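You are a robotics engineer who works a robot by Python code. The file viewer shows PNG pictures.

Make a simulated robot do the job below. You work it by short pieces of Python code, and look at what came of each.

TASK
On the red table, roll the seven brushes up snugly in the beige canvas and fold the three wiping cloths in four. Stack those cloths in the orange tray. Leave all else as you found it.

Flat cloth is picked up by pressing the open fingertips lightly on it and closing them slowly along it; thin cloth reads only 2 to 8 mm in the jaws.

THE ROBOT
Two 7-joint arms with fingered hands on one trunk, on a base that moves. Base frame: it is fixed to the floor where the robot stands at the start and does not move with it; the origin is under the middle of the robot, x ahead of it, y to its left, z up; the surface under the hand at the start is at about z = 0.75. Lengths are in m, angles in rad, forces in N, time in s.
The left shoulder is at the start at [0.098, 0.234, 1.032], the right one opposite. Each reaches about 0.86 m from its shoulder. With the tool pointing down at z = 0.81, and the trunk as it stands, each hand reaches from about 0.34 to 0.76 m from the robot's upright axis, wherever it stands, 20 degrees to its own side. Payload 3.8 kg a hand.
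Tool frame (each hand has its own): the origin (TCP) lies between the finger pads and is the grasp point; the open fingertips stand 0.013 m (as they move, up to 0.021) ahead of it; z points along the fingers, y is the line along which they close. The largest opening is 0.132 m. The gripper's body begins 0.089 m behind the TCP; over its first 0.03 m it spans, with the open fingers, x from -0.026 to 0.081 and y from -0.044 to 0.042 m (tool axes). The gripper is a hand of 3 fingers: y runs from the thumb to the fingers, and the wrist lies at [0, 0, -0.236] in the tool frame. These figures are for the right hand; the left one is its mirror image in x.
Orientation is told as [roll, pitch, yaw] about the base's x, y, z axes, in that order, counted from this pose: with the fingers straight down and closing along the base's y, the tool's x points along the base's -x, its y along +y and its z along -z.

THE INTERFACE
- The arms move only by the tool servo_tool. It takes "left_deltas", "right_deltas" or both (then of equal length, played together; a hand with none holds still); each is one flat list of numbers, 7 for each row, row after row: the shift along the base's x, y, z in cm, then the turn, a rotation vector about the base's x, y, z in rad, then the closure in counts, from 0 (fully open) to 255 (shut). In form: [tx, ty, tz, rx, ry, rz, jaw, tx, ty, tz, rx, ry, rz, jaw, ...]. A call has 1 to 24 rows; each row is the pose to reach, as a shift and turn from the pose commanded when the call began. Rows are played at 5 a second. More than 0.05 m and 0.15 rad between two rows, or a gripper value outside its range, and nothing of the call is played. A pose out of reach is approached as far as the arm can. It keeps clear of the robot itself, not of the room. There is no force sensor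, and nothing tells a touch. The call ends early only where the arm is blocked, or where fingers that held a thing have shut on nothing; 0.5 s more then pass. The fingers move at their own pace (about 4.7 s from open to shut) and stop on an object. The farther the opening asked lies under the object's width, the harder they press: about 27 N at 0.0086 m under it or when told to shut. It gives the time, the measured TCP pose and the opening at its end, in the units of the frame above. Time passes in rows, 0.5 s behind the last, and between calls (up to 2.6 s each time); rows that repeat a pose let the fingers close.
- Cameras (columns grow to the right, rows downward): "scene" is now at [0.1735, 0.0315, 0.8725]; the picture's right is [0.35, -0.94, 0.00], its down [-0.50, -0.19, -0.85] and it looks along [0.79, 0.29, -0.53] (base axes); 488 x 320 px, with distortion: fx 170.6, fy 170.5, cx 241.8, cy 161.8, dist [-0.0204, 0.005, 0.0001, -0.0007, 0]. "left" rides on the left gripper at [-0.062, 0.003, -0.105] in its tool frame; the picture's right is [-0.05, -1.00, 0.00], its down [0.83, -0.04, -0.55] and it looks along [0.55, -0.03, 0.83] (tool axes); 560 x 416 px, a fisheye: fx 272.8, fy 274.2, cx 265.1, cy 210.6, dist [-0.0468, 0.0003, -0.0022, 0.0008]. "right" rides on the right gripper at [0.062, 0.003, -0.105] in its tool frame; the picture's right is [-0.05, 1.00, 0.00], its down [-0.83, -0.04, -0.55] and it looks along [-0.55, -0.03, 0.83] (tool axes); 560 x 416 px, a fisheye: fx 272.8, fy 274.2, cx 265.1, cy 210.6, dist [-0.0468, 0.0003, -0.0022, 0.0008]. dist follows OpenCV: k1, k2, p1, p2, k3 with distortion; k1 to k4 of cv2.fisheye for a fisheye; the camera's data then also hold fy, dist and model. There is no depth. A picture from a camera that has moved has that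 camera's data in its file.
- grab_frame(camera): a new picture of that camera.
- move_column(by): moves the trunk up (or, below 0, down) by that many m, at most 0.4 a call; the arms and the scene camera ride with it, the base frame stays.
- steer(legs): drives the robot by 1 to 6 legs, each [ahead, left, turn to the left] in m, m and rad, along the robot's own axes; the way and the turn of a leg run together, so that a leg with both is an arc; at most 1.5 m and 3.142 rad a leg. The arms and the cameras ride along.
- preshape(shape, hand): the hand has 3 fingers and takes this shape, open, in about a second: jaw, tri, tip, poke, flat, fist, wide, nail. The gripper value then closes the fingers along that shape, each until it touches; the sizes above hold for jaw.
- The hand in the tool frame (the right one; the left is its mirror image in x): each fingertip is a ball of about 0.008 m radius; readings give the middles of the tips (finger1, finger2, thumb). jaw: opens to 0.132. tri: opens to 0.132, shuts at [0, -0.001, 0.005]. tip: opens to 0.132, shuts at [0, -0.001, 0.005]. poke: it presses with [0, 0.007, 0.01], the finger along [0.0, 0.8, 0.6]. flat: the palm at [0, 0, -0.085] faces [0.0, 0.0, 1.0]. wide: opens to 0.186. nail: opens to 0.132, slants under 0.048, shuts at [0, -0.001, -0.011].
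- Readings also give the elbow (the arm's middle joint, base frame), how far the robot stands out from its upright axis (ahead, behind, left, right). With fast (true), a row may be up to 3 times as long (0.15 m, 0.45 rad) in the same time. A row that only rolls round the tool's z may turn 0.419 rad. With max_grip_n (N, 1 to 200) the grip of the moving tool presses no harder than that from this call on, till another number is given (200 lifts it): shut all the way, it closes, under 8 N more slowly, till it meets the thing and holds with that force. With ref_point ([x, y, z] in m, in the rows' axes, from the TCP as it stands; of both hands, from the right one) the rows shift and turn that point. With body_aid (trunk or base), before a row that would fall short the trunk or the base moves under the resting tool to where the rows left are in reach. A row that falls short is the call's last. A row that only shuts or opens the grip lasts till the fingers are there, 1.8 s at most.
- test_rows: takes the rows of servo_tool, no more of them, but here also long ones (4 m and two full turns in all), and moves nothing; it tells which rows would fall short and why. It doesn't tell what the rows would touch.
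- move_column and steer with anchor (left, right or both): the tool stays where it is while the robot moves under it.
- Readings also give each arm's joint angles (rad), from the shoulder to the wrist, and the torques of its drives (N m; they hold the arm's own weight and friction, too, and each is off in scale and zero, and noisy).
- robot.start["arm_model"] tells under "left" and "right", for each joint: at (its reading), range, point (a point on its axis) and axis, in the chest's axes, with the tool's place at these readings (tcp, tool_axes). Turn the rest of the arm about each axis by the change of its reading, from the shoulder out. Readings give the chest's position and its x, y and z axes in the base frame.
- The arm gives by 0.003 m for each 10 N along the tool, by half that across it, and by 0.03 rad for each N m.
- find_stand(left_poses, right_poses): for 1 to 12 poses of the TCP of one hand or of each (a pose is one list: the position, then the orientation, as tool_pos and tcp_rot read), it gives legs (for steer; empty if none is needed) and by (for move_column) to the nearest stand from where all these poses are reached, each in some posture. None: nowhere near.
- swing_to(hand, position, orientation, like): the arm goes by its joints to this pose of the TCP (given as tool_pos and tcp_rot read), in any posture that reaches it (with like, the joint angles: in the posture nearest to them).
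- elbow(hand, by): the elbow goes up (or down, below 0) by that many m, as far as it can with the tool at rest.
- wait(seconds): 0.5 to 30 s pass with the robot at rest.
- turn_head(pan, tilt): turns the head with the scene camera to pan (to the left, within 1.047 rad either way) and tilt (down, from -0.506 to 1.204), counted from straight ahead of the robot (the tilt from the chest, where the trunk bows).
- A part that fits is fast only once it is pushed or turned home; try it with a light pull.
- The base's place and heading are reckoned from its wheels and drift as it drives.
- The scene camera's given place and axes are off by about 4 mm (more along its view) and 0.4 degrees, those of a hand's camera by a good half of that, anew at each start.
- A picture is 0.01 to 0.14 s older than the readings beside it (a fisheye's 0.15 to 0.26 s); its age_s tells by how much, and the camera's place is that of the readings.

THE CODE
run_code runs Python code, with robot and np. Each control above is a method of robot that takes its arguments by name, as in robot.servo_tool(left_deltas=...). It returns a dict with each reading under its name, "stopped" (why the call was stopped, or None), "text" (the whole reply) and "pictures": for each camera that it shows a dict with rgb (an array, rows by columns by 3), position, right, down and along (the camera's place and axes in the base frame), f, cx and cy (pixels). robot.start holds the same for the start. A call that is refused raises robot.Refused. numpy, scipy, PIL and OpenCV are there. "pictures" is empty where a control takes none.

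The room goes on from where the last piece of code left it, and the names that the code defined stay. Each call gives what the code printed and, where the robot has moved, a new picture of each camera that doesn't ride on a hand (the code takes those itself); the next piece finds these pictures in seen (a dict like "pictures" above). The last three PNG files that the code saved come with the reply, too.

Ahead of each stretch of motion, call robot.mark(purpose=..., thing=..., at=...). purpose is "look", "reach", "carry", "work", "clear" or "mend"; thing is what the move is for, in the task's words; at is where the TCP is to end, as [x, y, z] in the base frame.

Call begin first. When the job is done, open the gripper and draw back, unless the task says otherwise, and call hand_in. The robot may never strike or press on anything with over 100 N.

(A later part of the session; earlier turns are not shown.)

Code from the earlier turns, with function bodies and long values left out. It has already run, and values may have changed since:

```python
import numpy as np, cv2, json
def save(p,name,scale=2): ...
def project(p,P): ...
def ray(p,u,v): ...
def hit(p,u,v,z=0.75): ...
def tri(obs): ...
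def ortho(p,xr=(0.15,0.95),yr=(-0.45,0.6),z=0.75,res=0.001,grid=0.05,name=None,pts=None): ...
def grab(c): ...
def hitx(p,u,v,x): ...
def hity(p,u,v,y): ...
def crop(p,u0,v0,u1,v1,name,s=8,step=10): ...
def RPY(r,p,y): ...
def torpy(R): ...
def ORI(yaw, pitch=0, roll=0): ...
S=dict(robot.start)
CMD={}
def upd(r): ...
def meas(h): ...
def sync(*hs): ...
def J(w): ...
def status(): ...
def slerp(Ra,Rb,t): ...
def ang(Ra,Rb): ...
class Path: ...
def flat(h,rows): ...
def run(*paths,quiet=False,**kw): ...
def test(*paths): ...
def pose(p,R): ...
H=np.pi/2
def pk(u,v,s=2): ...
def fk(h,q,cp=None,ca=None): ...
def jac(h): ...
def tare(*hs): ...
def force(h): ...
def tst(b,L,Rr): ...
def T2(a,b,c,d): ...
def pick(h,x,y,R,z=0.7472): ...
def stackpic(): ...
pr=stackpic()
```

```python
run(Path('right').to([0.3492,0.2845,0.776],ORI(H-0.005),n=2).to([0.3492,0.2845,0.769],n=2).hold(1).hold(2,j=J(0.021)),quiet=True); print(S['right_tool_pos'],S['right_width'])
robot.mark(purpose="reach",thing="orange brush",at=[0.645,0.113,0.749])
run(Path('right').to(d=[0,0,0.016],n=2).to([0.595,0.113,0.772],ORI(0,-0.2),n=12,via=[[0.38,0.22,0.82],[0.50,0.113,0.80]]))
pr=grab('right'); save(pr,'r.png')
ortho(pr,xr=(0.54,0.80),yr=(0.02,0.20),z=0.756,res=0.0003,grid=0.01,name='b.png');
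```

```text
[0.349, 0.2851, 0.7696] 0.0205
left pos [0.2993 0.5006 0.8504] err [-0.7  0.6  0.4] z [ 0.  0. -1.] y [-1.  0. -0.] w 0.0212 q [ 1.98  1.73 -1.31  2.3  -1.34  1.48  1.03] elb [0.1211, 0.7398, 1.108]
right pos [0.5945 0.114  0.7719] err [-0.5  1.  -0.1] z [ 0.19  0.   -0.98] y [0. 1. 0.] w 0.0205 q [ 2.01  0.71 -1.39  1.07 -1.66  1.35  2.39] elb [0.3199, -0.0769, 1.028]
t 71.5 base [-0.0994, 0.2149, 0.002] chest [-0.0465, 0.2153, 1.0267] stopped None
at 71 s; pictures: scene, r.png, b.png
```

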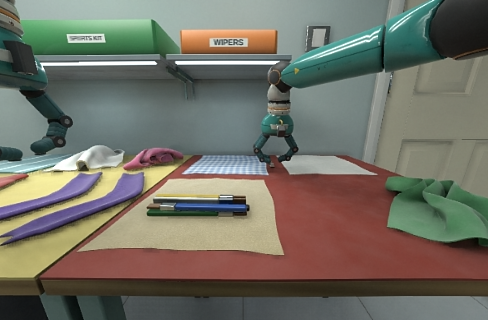

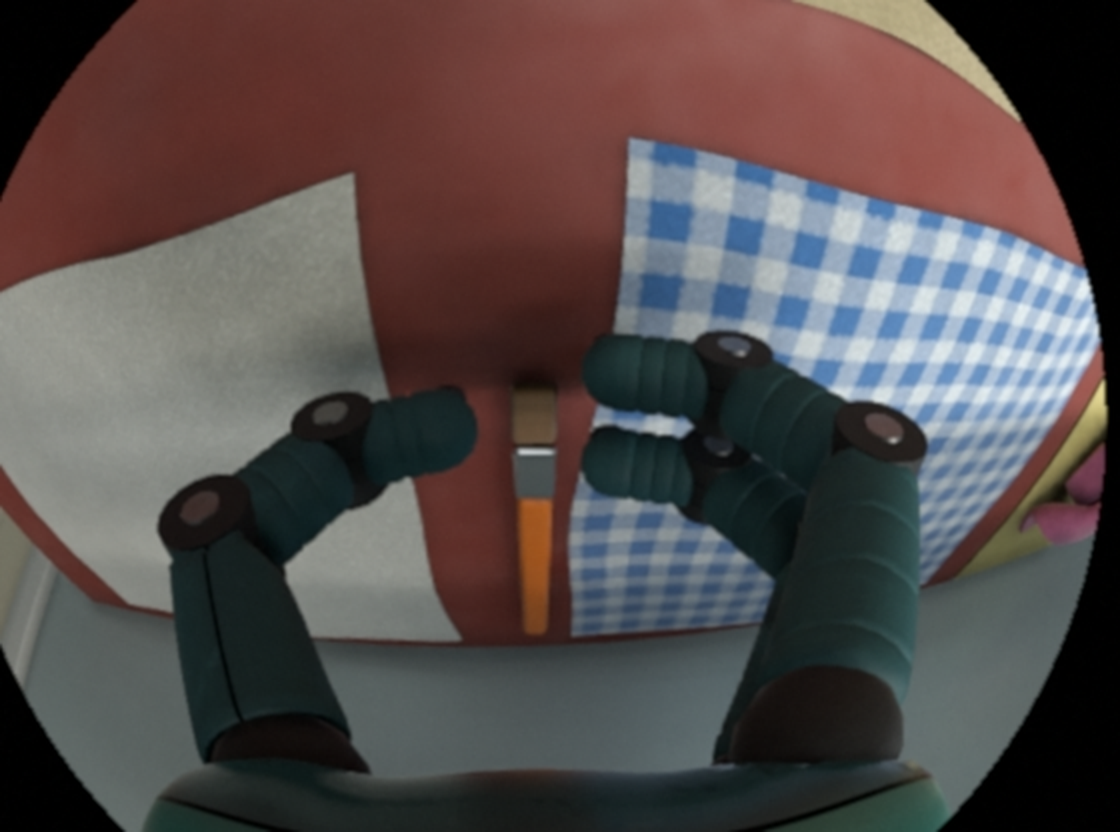

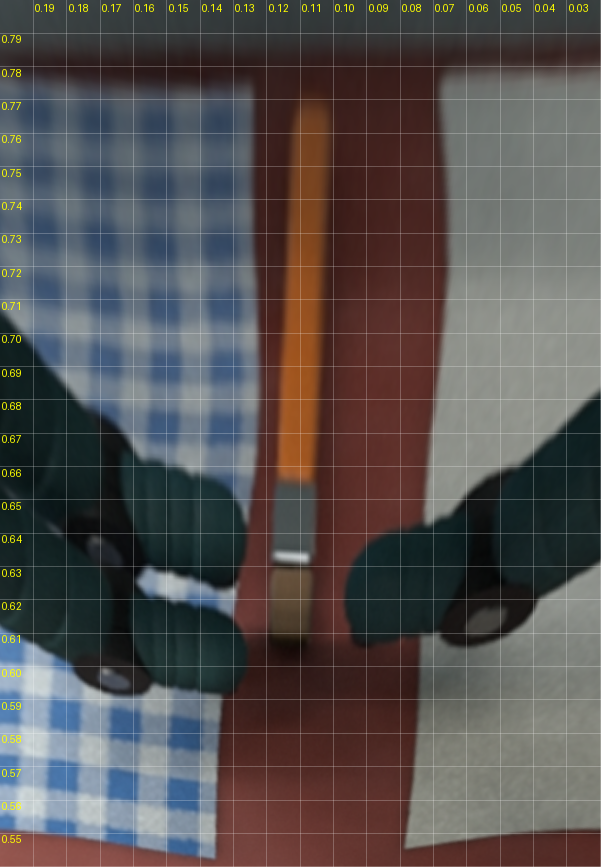

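```python
Ro=ORI(-0.04,-0.19)
run(Path('right').to([0.647,0.1105,0.758],Ro,n=4,via=[[0.63,0.111,0.762]]).to([0.647,0.1105,0.748],n=2))
run(Path('right').hold(3,j=255),max_grip_n=6,quiet=True); print('shut',S['right_width'],S['right_fingertips'])
robot.mark(purpose="carry",thing="orange brush",at=[0.352,0.24,0.777])
run(Path('right').to(d=[-0.003,0,0.014],n=2).to([0.56,0.111,0.772],n=4))
pr=grab('right'); save(pr,'r.png')
```

```text
left pos [0.2993 0.5006 0.8504] err [-0.7  0.6  0.4] z [ 0.  0. -1.] y [-1.  0. -0.] w 0.0212 q [ 1.98  1.73 -1.31  2.3  -1.34  1.48  1.03] elb [0.1211, 0.7398, 1.108]
right pos [0.6461 0.1114 0.7488] err [-0.9  0.9  0.8] z [ 0.19  0.   -0.98] y [0.04 1.   0.01] w 0.0207 q [ 2.02  0.45 -1.37  0.48 -1.63  1.31  2.09] elb [0.3231, 0.005, 1.007]
t 72.9 base [-0.0994, 0.2149, 0.002] chest [-0.0465, 0.2153, 1.0267] stopped None
shut 0.0083 [[0.0116, 0.0117, -0.0111], [-0.0128, 0.0112, -0.0119], [0.0, -0.0138, -0.012]]
left pos [0.2993 0.5007 0.8504] err [-0.7  0.7  0.4] z [ 0.  0. -1.] y [-1.  0. -0.] w 0.0212 q [ 1.98  1.73 -1.31  2.3  -1.34  1.48  1.03] elb [0.1211, 0.7398, 1.108]
right pos [0.5595 0.111  0.7723] err [-0.5  0.   0.3] z [ 0.19  0.   -0.98] y [0.04 1.   0.01] w 0.0077 q [ 2.    0.81 -1.39  1.3  -1.69  1.36  2.56] elb [0.3131, -0.1083, 1.032]
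t 76.1 base [-0.0994, 0.2149, 0.002] chest [-0.0464, 0.2152, 1.0267] stopped None
at 76 s; pictures: scene, r.png
```

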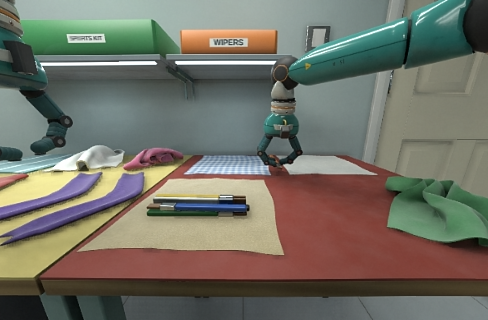

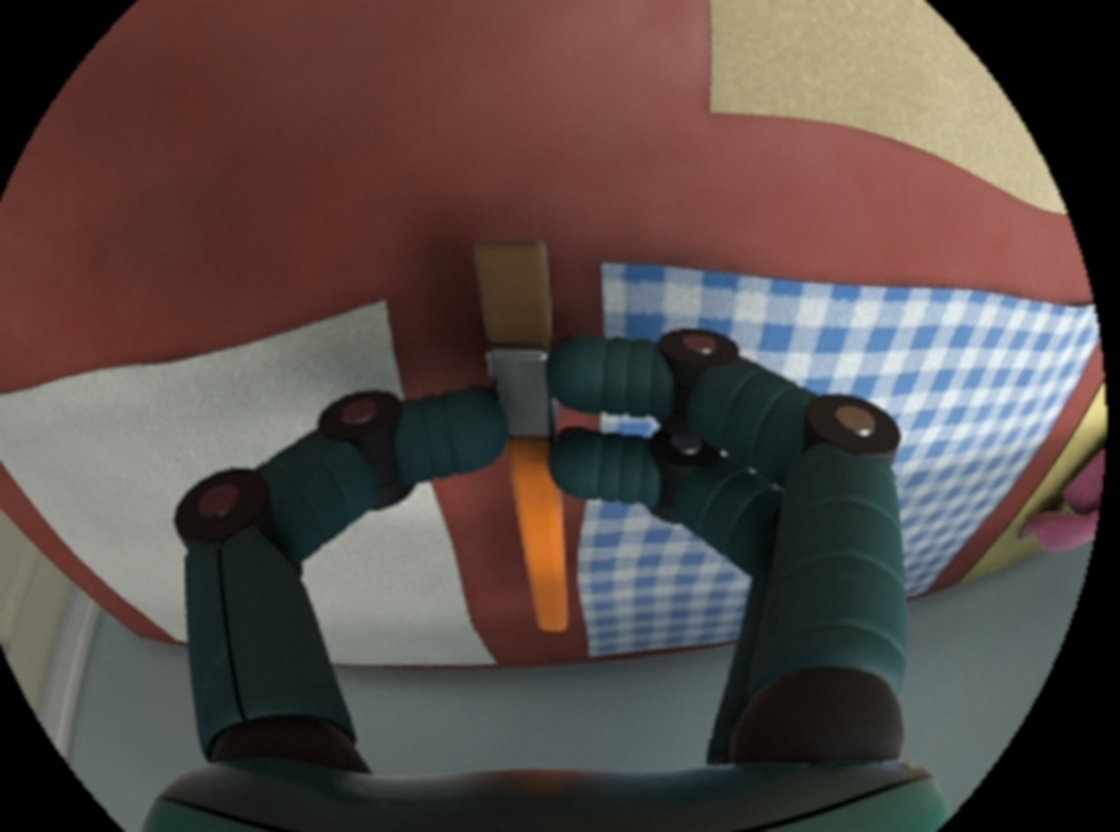

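```python
def farend(p,uv,anchor,L):
    d=ray(p,*uv); o=p['position']-anchor; b=o@d; t=-b+np.sqrt(b*b-o@o+L*L); return p['position']+t*d
tp,tR=meas('right')
A=hit(pr,*pk(531,437),z=tp[2]+0.010); E=farend(pr,pk(553,629),A,0.117); B=hit(pr,*pk(511,243),z=tp[2]+0.009)
print(A,E,B, 'tool',tR.T@(A-tp),tR.T@(E-tp),tR.T@(B-tp))
```

```text
[0.56455504 0.10935198 0.7823    ] [0.68137614 0.10745392 0.77611707] [0.51904136 0.11021313 0.7813    ] tool [-0.00691624 -0.00135458 -0.00886568] [-0.12044444  0.00140079  0.01929022] [ 0.03796335 -0.00233665 -0.01648773]
at 76 s; pictures: none, as the robot has not moved
```

```python
run(Path('right').to([0.351,0.245,0.787],ORI(H-0.03,0,0.24),n=13,via=[[0.50,0.11,0.82],[0.37,0.22,0.82]]))
pr=grab('right'); save(pr,'r.png'); ortho(pr,xr=(0.30,0.42),yr=(0.15,0.42),z=0.767,res=0.00025,grid=0.01,name='b.png')
ps=grab('scene'); crop(ps,130,160,280,230,'a.png',s=8)
```

```text
left pos [0.2993 0.5006 0.8504] err [-0.7  0.6  0.4] z [ 0.  0. -1.] y [-1.  0. -0.] w 0.0212 q [ 1.99  1.73 -1.31  2.3  -1.34  1.48  1.02] elb [0.1212, 0.74, 1.107]
right pos [0.3512 0.2455 0.7875] err [0.2 0.5 0.5] z [-0.    0.24 -0.97] y [-1.    0.03  0.01] w 0.0077 q [ 1.99  0.81 -1.33  1.91 -1.57  1.28  1.57] elb [0.3129, -0.107, 1.0319]
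t 79.7 base [-0.0994, 0.2149, 0.002] chest [-0.0464, 0.2152, 1.0263] stopped None
at 80 s; pictures: scene, r.png, b.png, a.png
```

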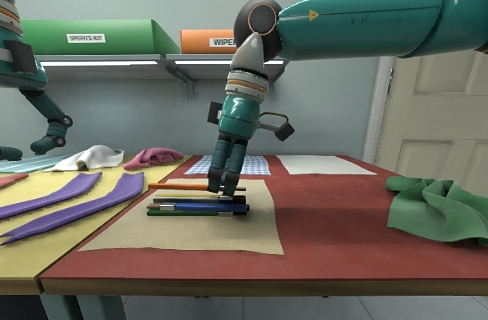

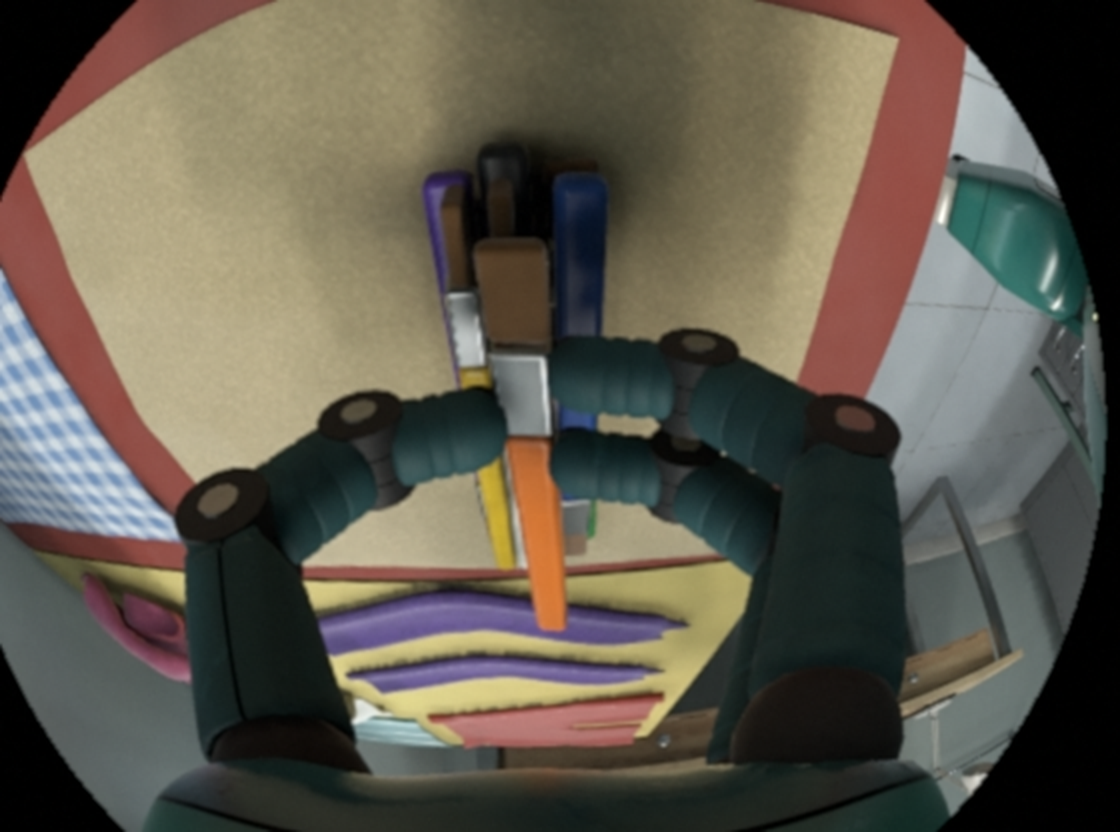

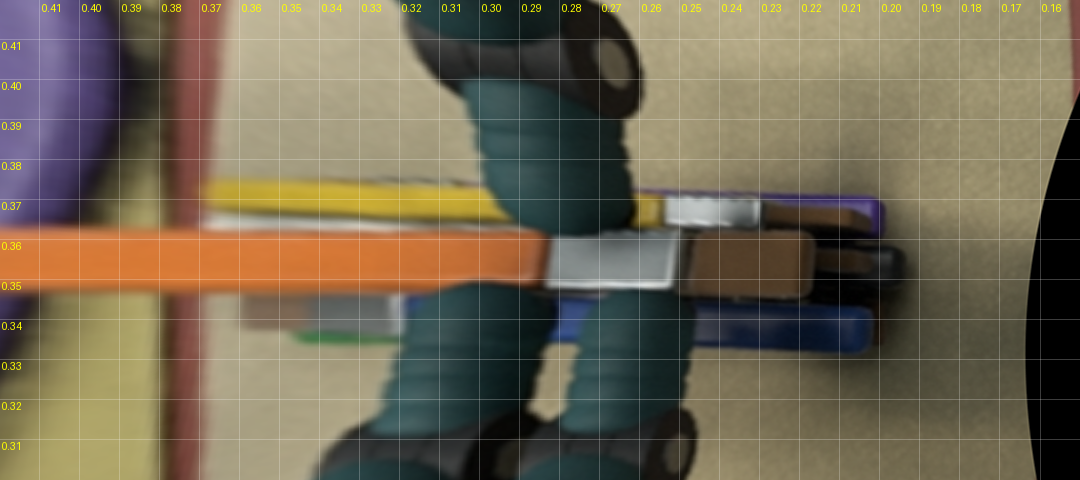

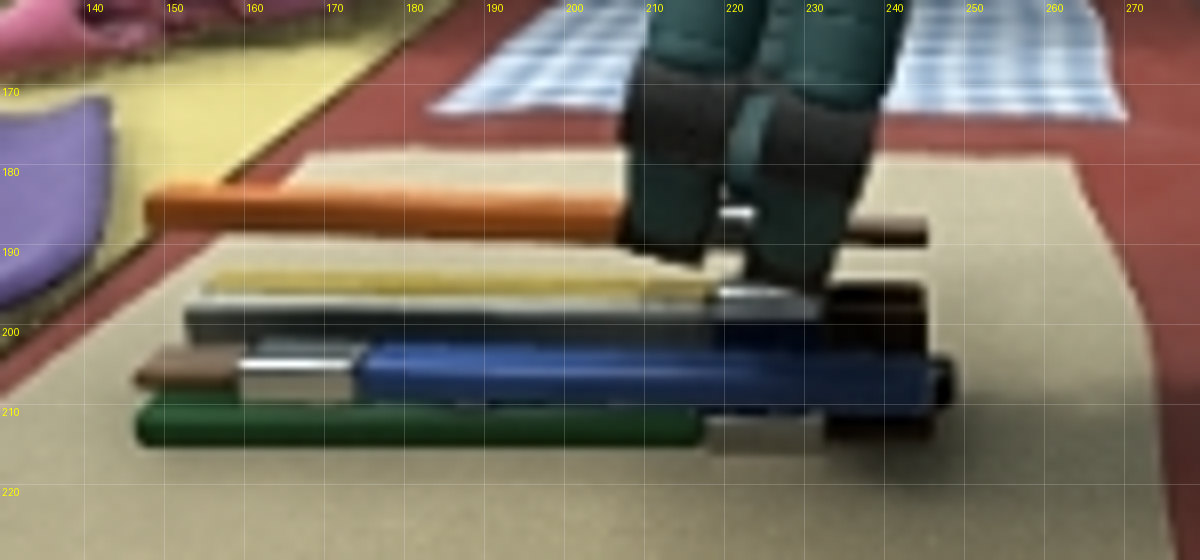

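```python
run(Path('right').to([0.3452,0.245,0.773],ORI(H-0.04,0,0.255),n=3).hold(1).hold(2,j=J(0.022)),quiet=True); print(S['right_tool_pos'],S['right_width'])
robot.mark(purpose="clear",thing="orange brush",at=[0.32,0.215,0.83])
run(Path('right').to(d=[0,0,0.02],n=2).to([0.32,0.215,0.83],ORI(H,0,0.05),n=2),quiet=True)
ps=grab('scene'); pr=grab('right'); save(pr,'r.png'); ortho(pr,xr=(0.22,0.44),yr=(0.13,0.44),z=0.752,res=0.0003,grid=0.01,name='b.png')
robot.mark(purpose="reach",thing="beige canvas",at=[0.283,0.22,0.765])
for h in ('right','left'):
    r=robot.preshape(shape='jaw',hand=h); upd(r); print(h,S[h+'_width'],S[h+'_fingertips'])
test(Path('left').to([0.285,0.35,0.765],ORI(H,0,-0.05),n=1).to([0.35,0.35,0.80],ORI(H,0.6,-0.05),n=1),Path('right').to([0.285,0.22,0.765],ORI(H,0,0.05),n=1).to([0.35,0.22,0.80],ORI(H,0.6,0.05),n=1));
```

```text
[0.3452, 0.2453, 0.774] 0.0209
right 0.1246 [[0.0123, 0.0706, 0.0061], [-0.0119, 0.0698, 0.0055], [-0.0002, -0.0724, 0.0052]]
left 0.1264 [[-0.0118, 0.0732, 0.0069], [0.0119, 0.0735, 0.0062], [-0.0002, -0.073, 0.0047]]
every row is in reach
left fingertips at the last pose, as now bent (base frame): [[0.286, 0.364, 0.836], [0.286, 0.34, 0.837], [0.406, 0.348, 0.755]]
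right fingertips at the last pose, as now bent (base frame): [[0.286, 0.207, 0.837], [0.286, 0.231, 0.839], [0.409, 0.223, 0.755]]
at 86 s; pictures: scene, r.png, b.png
```

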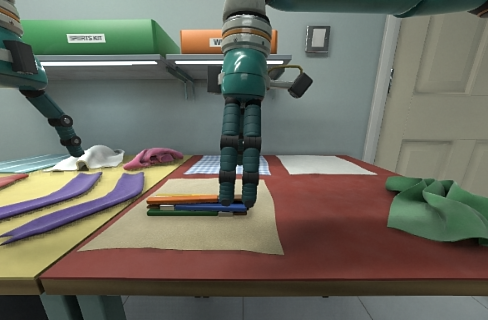

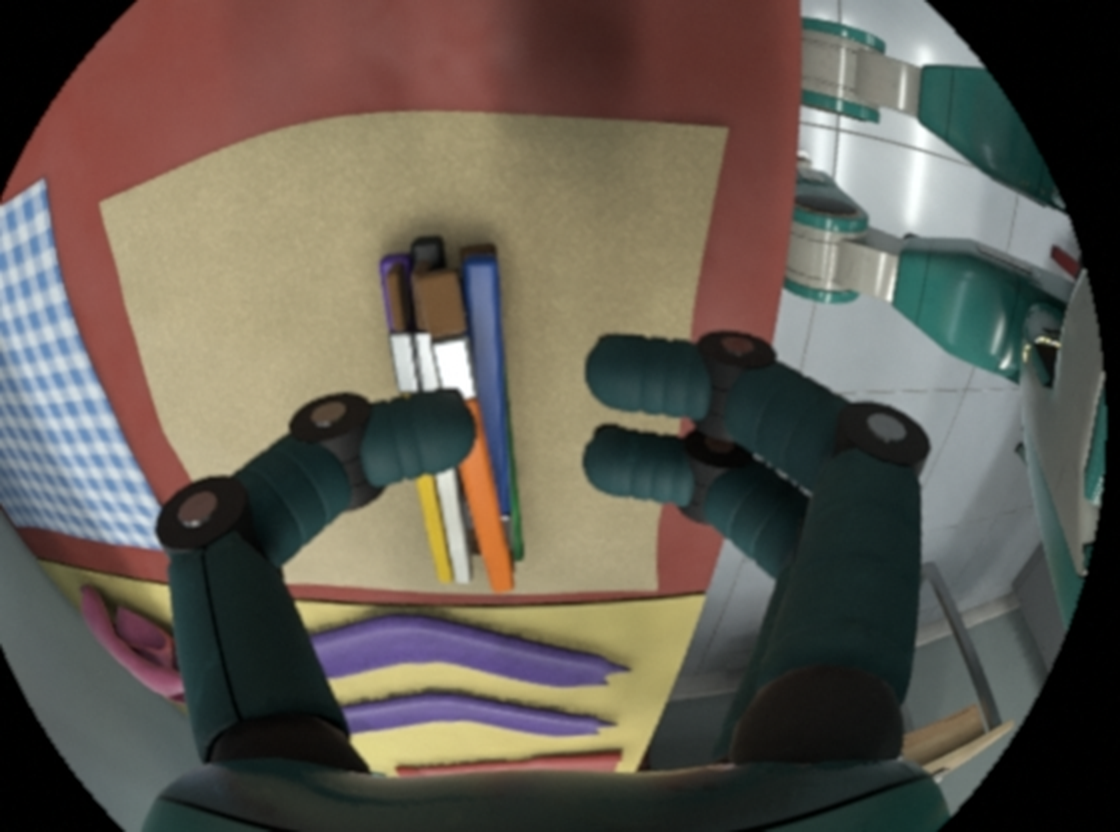

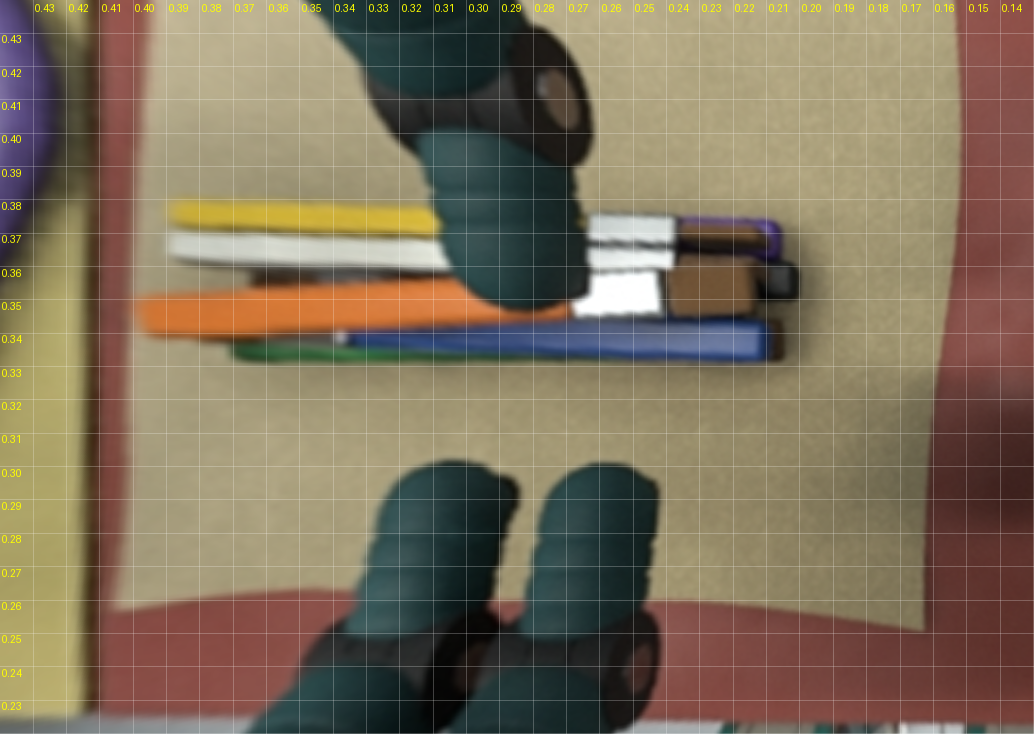

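```python
CMD['left'][2]=0;CMD['right'][2]=0
PL=Path('left').to([0.286,0.35,0.825],ORI(H,0,-0.03),j=J(0.027),n=11,jnow=True).to([0.286,0.35,0.775],n=8)
PR=Path('right').to([0.283,0.22,0.825],ORI(H,0,0.03),j=J(0.027),n=11,jnow=True).to([0.283,0.22,0.775],n=8)
run(PL,PR); tare('left','right'); print(S['left_fingertips'],S['right_fingertips'])
pr=grab('right'); pl=grab('left'); save(pr,'r.png');save(pl,'l.png')
ortho(pl,xr=(0.22,0.40),yr=(0.18,0.44),z=0.752,res=0.0003,grid=0.01,name='b.png');
```

```text
left pos [0.2859 0.3503 0.7751] err [-0.1  0.3  0.1] z [-0.   -0.03 -1.  ] y [-1. -0.  0.] w 0.0265 q [ 1.94  1.21 -1.38  2.33 -1.59  1.4   1.56] elb [0.2532, 0.651, 1.0551]
right pos [0.2829 0.2207 0.7753] err [-0.1  0.7  0.3] z [-0.    0.03 -1.  ] y [-1. -0. -0.] w 0.0259 q [ 2.06  0.74 -1.41  2.08 -1.58  1.43  1.79] elb [0.3189, -0.082, 1.046]
t 89.9 base [-0.0994, 0.2149, 0.002] chest [-0.0464, 0.215, 1.0272] stopped None
[[-0.0119, 0.0211, 0.0054], [0.0121, 0.0207, 0.0055], [0.0006, -0.0229, 0.0037]] [[0.012, 0.021, 0.005], [-0.0125, 0.0211, 0.0057], [-0.0004, -0.023, 0.0039]]
at 90 s; pictures: scene, r.png, l.png, b.png
```

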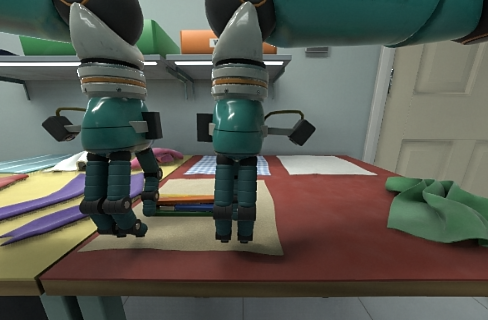

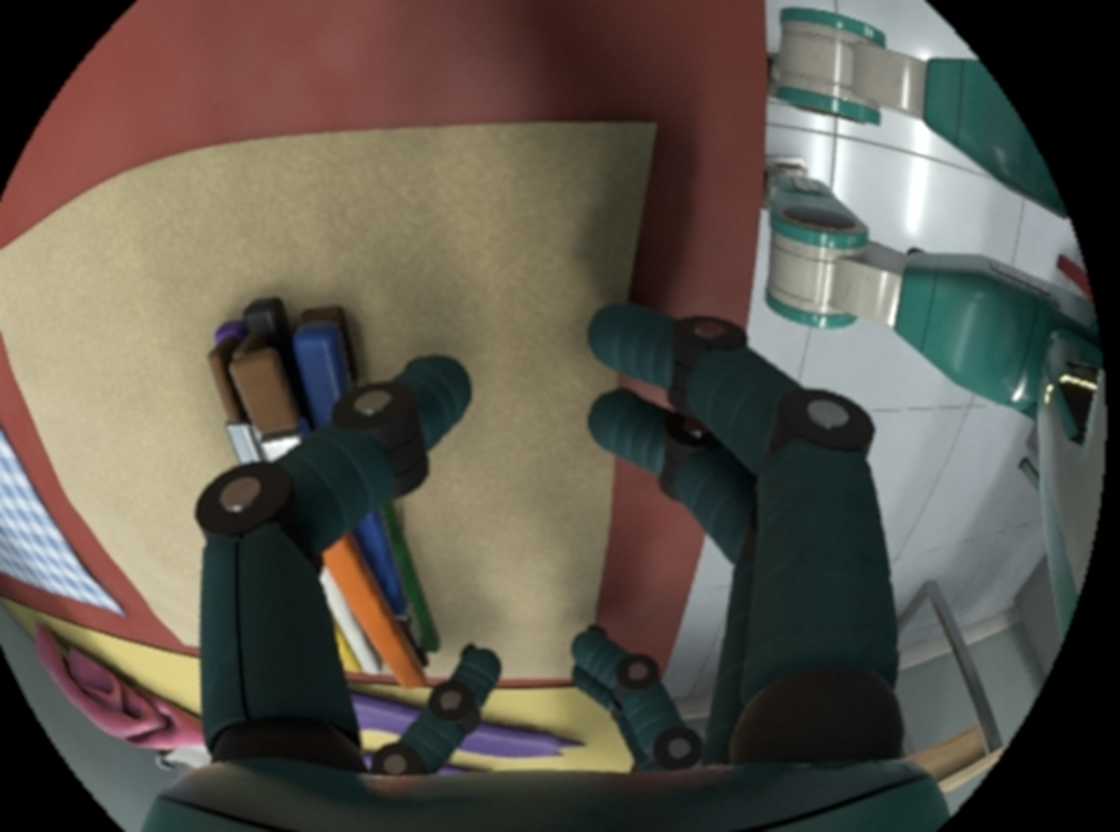

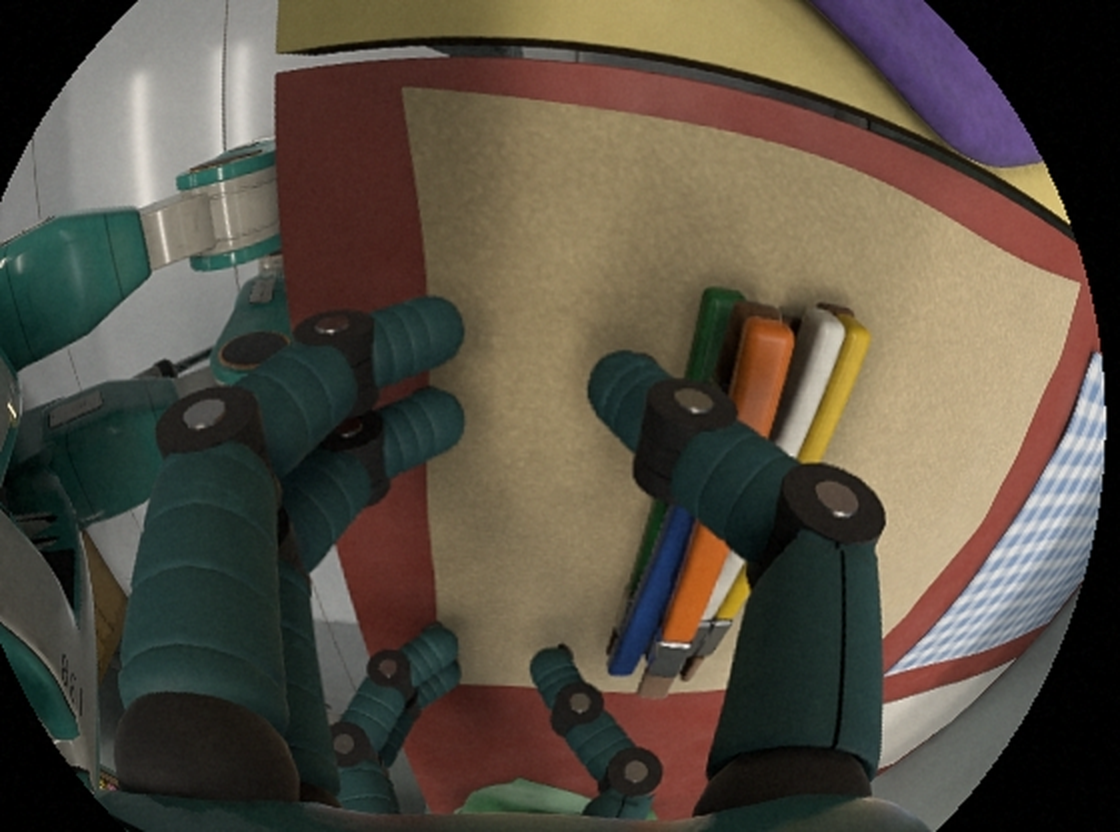

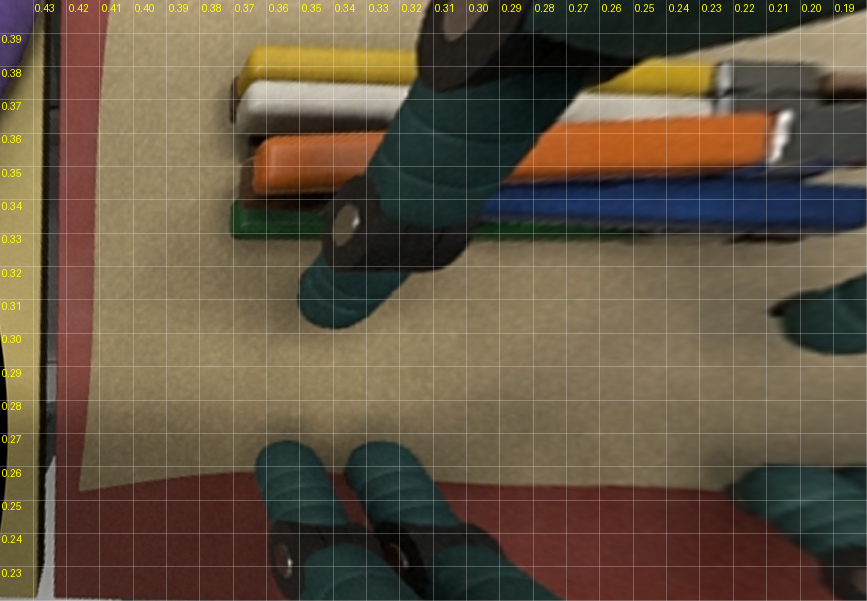

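```python
run(Path('left').to([0.282,0.35,0.767],n=2).to([0.282,0.35,0.7635],n=2),Path('right').to([0.283,0.22,0.767],n=2).to([0.283,0.22,0.7635],n=2))
print(force('left').round(1),force('right').round(1),S['left_fingertips'],S['right_fingertips'])
```

```text
left pos [0.2809 0.3506 0.7634] err [-1.1  0.6 -0.1] z [-0.   -0.03 -1.  ] y [-1. -0.  0.] w 0.0265 q [ 1.91  1.2  -1.4   2.34 -1.62  1.39  1.58] elb [0.2531, 0.651, 1.0483]
right pos [0.2827 0.2208 0.7642] err [-0.3  0.8  0.7] z [-0.    0.03 -1.  ] y [-1. -0. -0.] w 0.0263 q [ 2.04  0.74 -1.43  2.08 -1.61  1.41  1.79] elb [0.3188, -0.0811, 1.0391]
t 91.2 base [-0.0994, 0.2149, 0.002] chest [-0.0466, 0.215, 1.0273] stopped None
[-0.6 -0.3 -0.3] [-0.1 -0.9  2.7] [[-0.0119, 0.0211, 0.0054], [0.0121, 0.0207, 0.0055], [0.0006, -0.0229, 0.0037]] [[0.012, 0.021, 0.005], [-0.0125, 0.0211, 0.0057], [-0.0004, -0.023, 0.0039]]
at 91 s; pictures: scene
```

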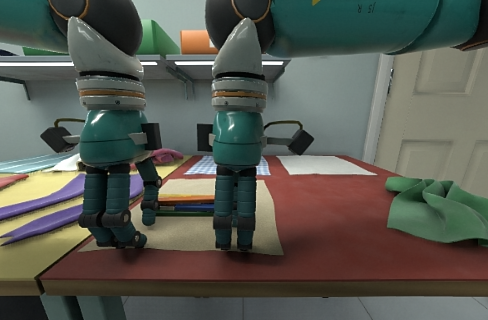

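```python
run(Path('left').to([0.282,0.35,0.7605],n=1),Path('right').to([0.283,0.22,0.763],n=1),quiet=True)
fl=force('left'); print(fl.round(1),force('right').round(1),S['left_tool_pos'],S['right_tool_pos'])
```

```text
[-0.7 -0.   2. ] [ 0.5 -1.7  4.1] [0.281, 0.3504, 0.7614] [0.2827, 0.2208, 0.7642]
at 92 s; pictures: scene
```

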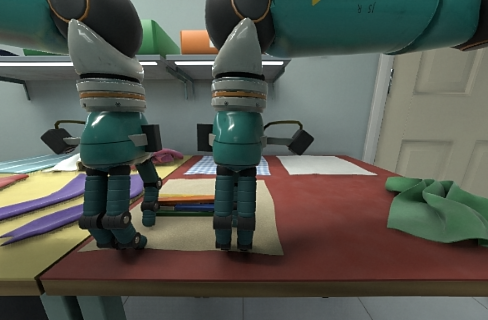

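```python
def closing(h,shift,w0,steps=(0.022,0.018,0.014)):
    P=Path(h); p0=P.p.copy()
    for w in steps: P.to(p0+np.array(shift)*(w0-w)/w0,j=J(w),n=1)
    P.to(p0+np.array(shift)*0.75,j=255,n=1,jnow=True).to(p0+np.array(shift),n=1).hold(2)
    return P
run(closing('left',[0.009,0,-0.0005],0.027),closing('right',[0.009,0,0],0.027),max_grip_n=15)
print(S['left_fingertips'],S['right_fingertips'])
pr=grab('right'); pl=grab('left'); save(pr,'r.png');save(pl,'l.png')
```

```text
left pos [0.2905 0.3504 0.762 ] err [-0.5  0.4  2. ] z [ 0.   -0.03 -1.  ] y [-1. -0.  0.] w 0.0 q [ 1.91  1.2  -1.39  2.31 -1.62  1.38  1.55] elb [0.2543, 0.65, 1.0471]
right pos [0.2923 0.221  0.7652] err [0.3 1.  2.2] z [ 0.    0.03 -1.  ] y [-1.  0. -0.] w 0.0 q [ 2.04  0.74 -1.43  2.05 -1.61  1.42  1.76] elb [0.3189, -0.082, 1.0391]
t 93.6 base [-0.0993, 0.2149, 0.002] chest [-0.0467, 0.2149, 1.0273] stopped None
[[-0.0118, 0.0041, 0.0052], [0.0122, 0.0025, 0.0065], [-0.0007, -0.0033, 0.005]] [[0.0124, 0.0041, 0.0067], [-0.0125, 0.0036, 0.0071], [0.0004, -0.0034, 0.0056]]
at 94 s; pictures: scene, r.png, l.png
```

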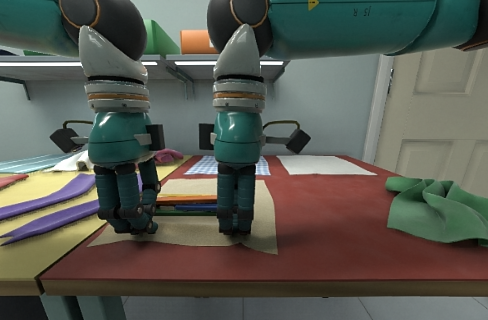

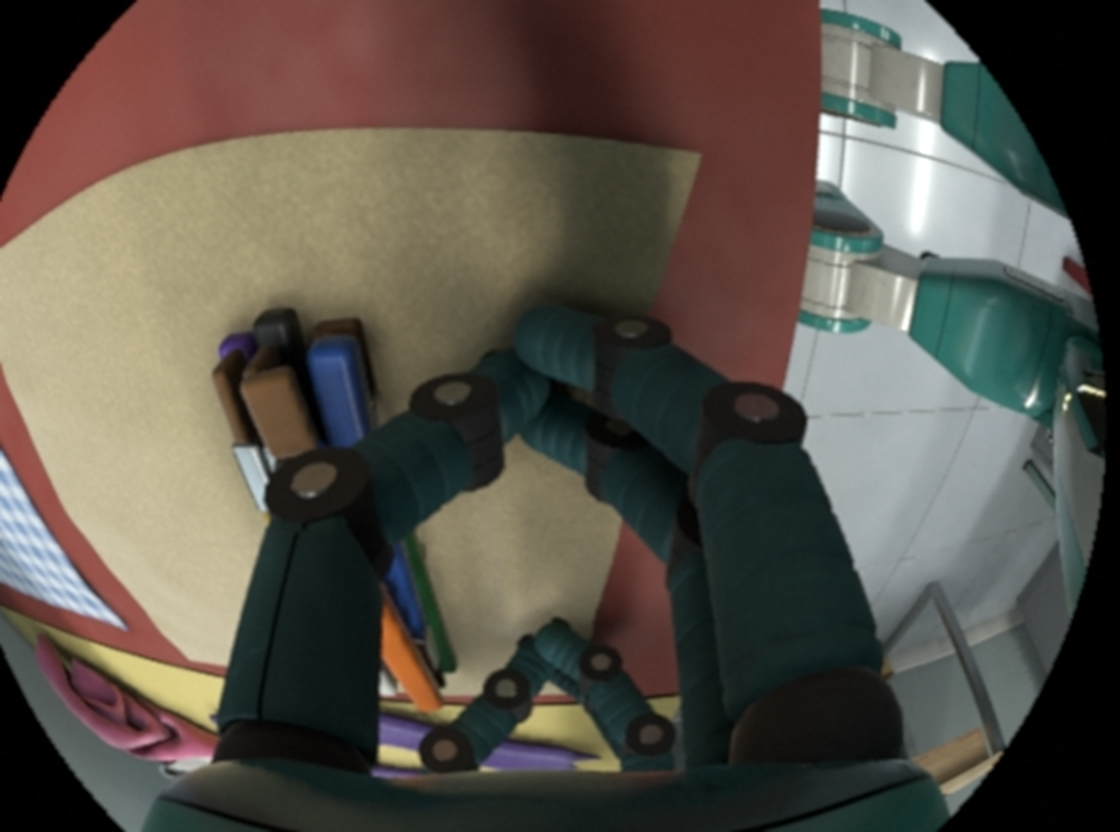

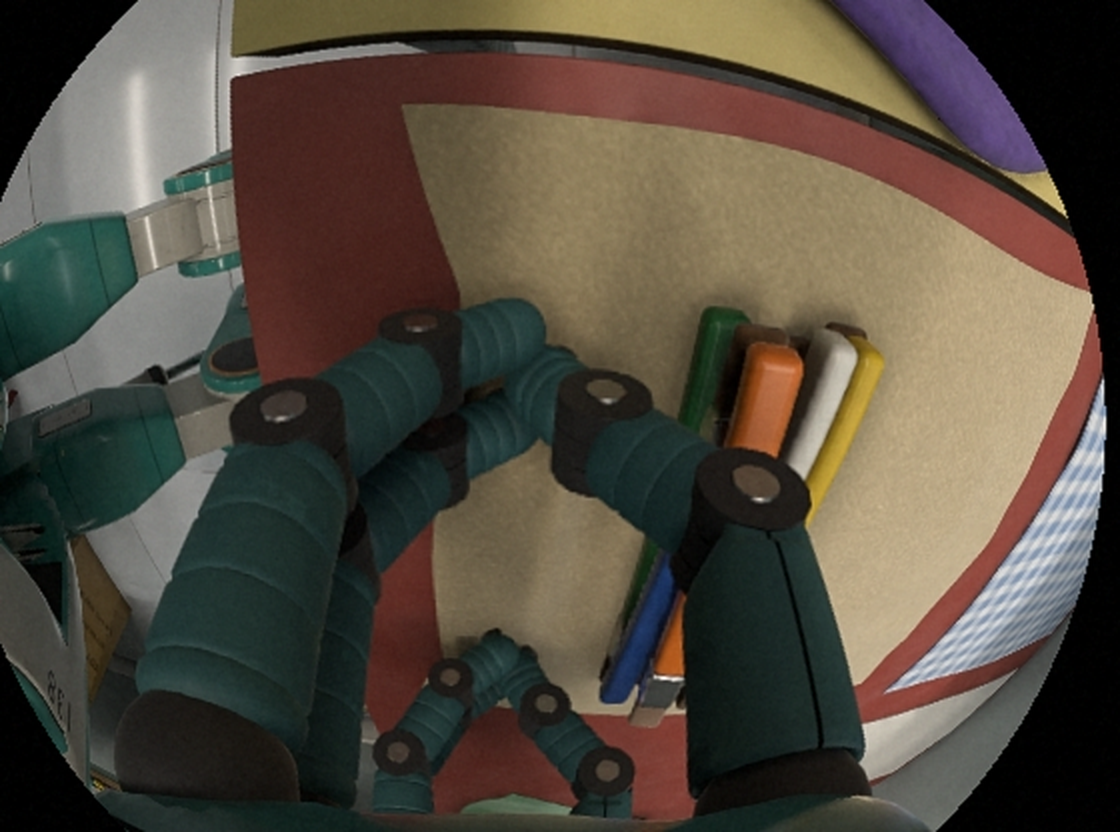

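```python
robot.mark(purpose="work",thing="beige canvas",at=[0.295,0.22,0.78])
run(Path('left').to(d=[0.002,0,0.018],n=3),Path('right').to(d=[0.002,0,0.018],n=3))
pr=grab('right'); pl=grab('left'); save(pr,'r.png');save(pl,'l.png'); ps=grab('scene'); crop(ps,60,170,310,270,'a.png',s=6)
```

```text
left pos [0.2925 0.3507 0.7779] err [-0.5  0.7 -0.1] z [ 0.   -0.03 -1.  ] y [-1. -0. -0.] w 0.0 q [ 1.96  1.21 -1.39  2.3  -1.57  1.4   1.54] elb [0.253, 0.65, 1.0589]
right pos [0.2941 0.2206 0.7808] err [ 0.1  0.6 -0.2] z [ 0.    0.03 -1.  ] y [-1. -0. -0.] w 0.0 q [ 2.07  0.75 -1.4   2.05 -1.57  1.44  1.75] elb [0.318, -0.0839, 1.047]
t 95.0 base [-0.0994, 0.2149, 0.002] chest [-0.0462, 0.2151, 1.0266] stopped None
at 96 s; pictures: scene, r.png, l.png, a.png
```

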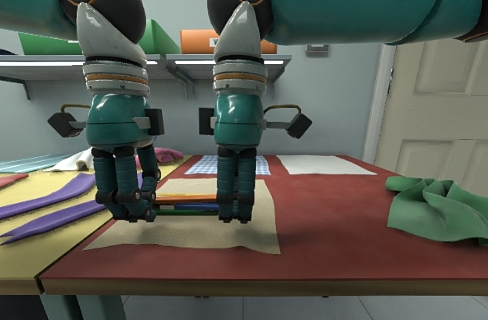

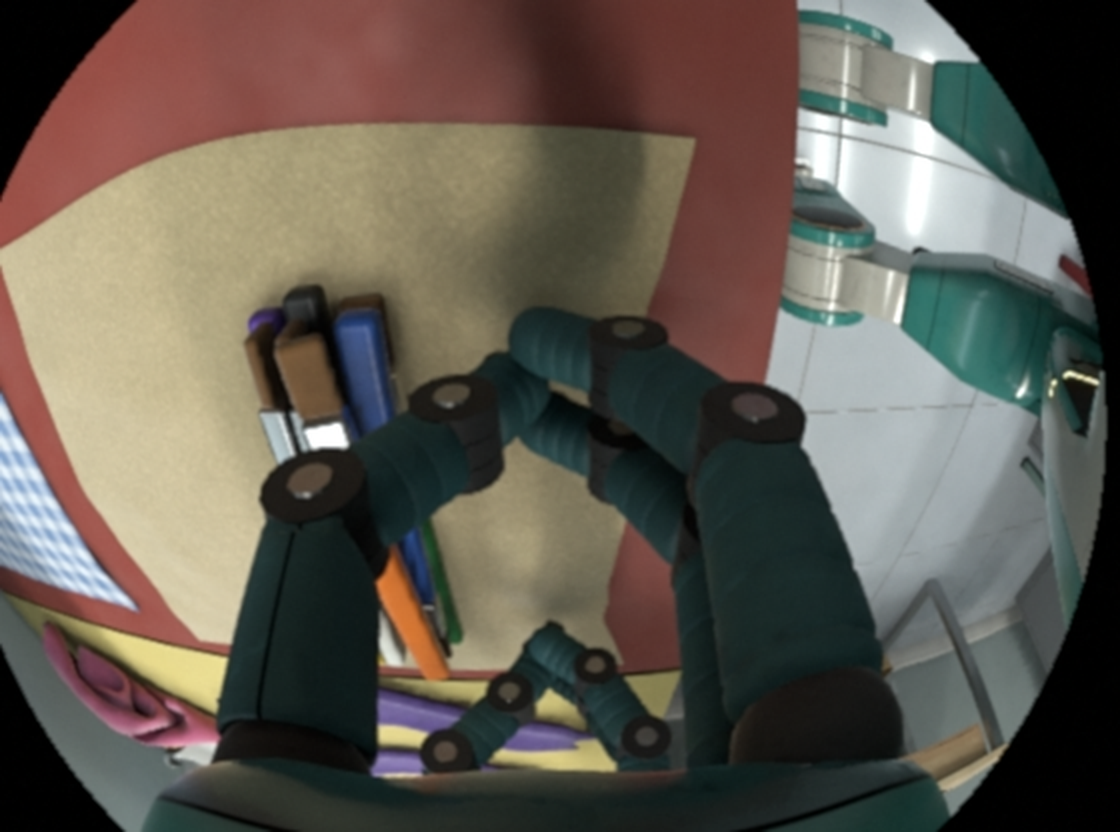

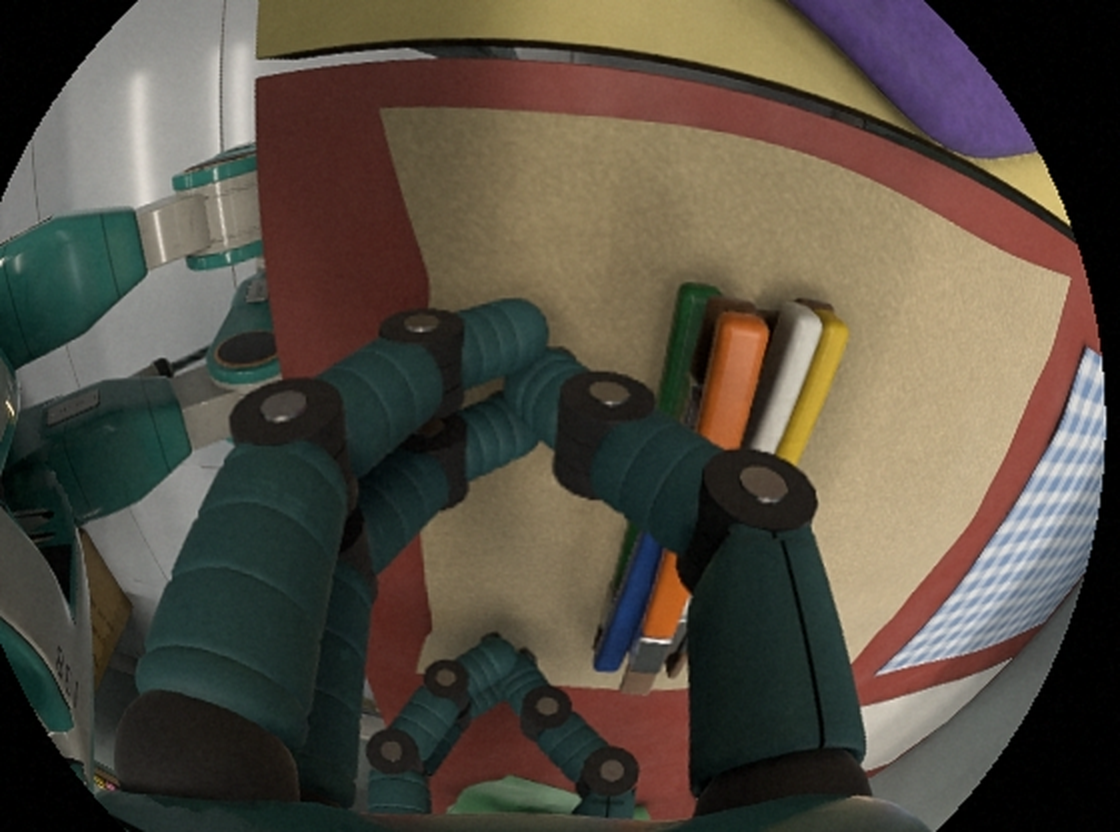

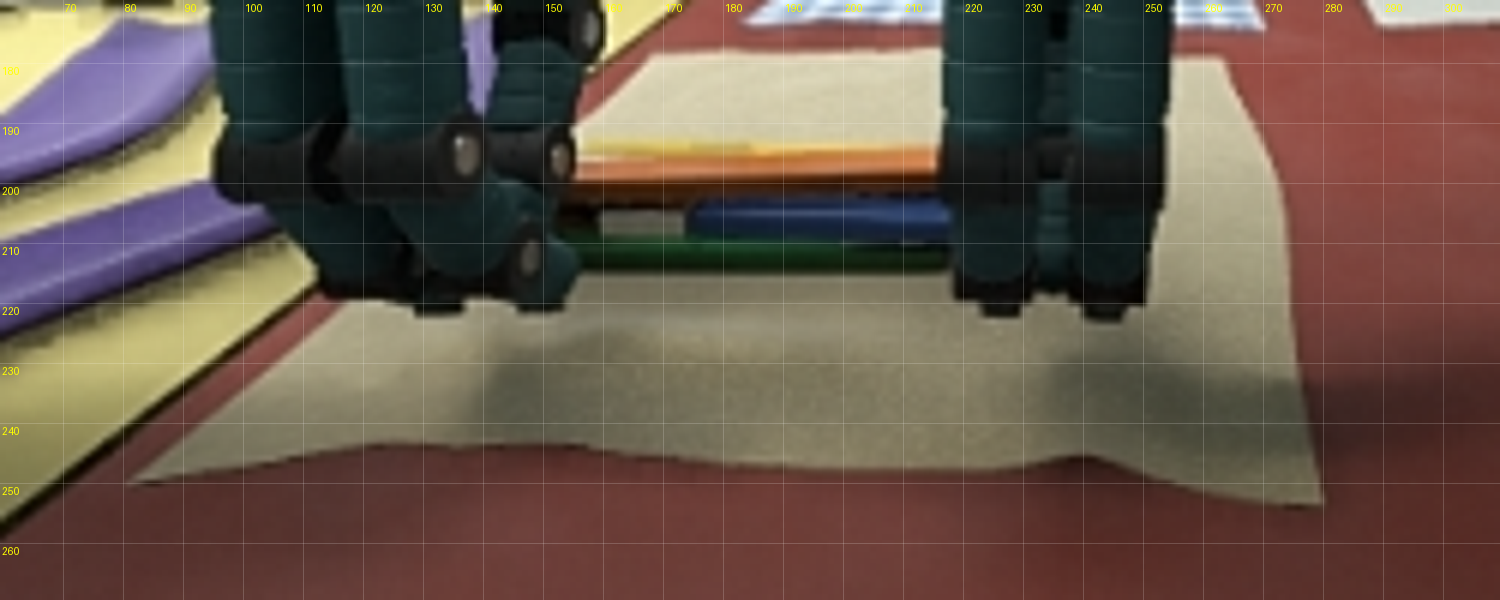

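```python
def enh(im,lo=2,hi=98):
    g=cv2.GaussianBlur(im.astype(np.float32),(0,0),2); return g
a=ortho(pl,xr=(0.22,0.40),yr=(0.13,0.44),z=0.749,res=0.0003,grid=0.01,name='a.png')
b=ortho(pr,xr=(0.22,0.40),yr=(0.13,0.44),z=0.751,res=0.0003,grid=0.01,name='b.png')
c=ortho(ps,xr=(0.22,0.40),yr=(0.13,0.44),z=0.750,res=0.0003,grid=0.01,name='c.png')
```

```text
at 96 s; pictures: a.png, b.png, c.png
```

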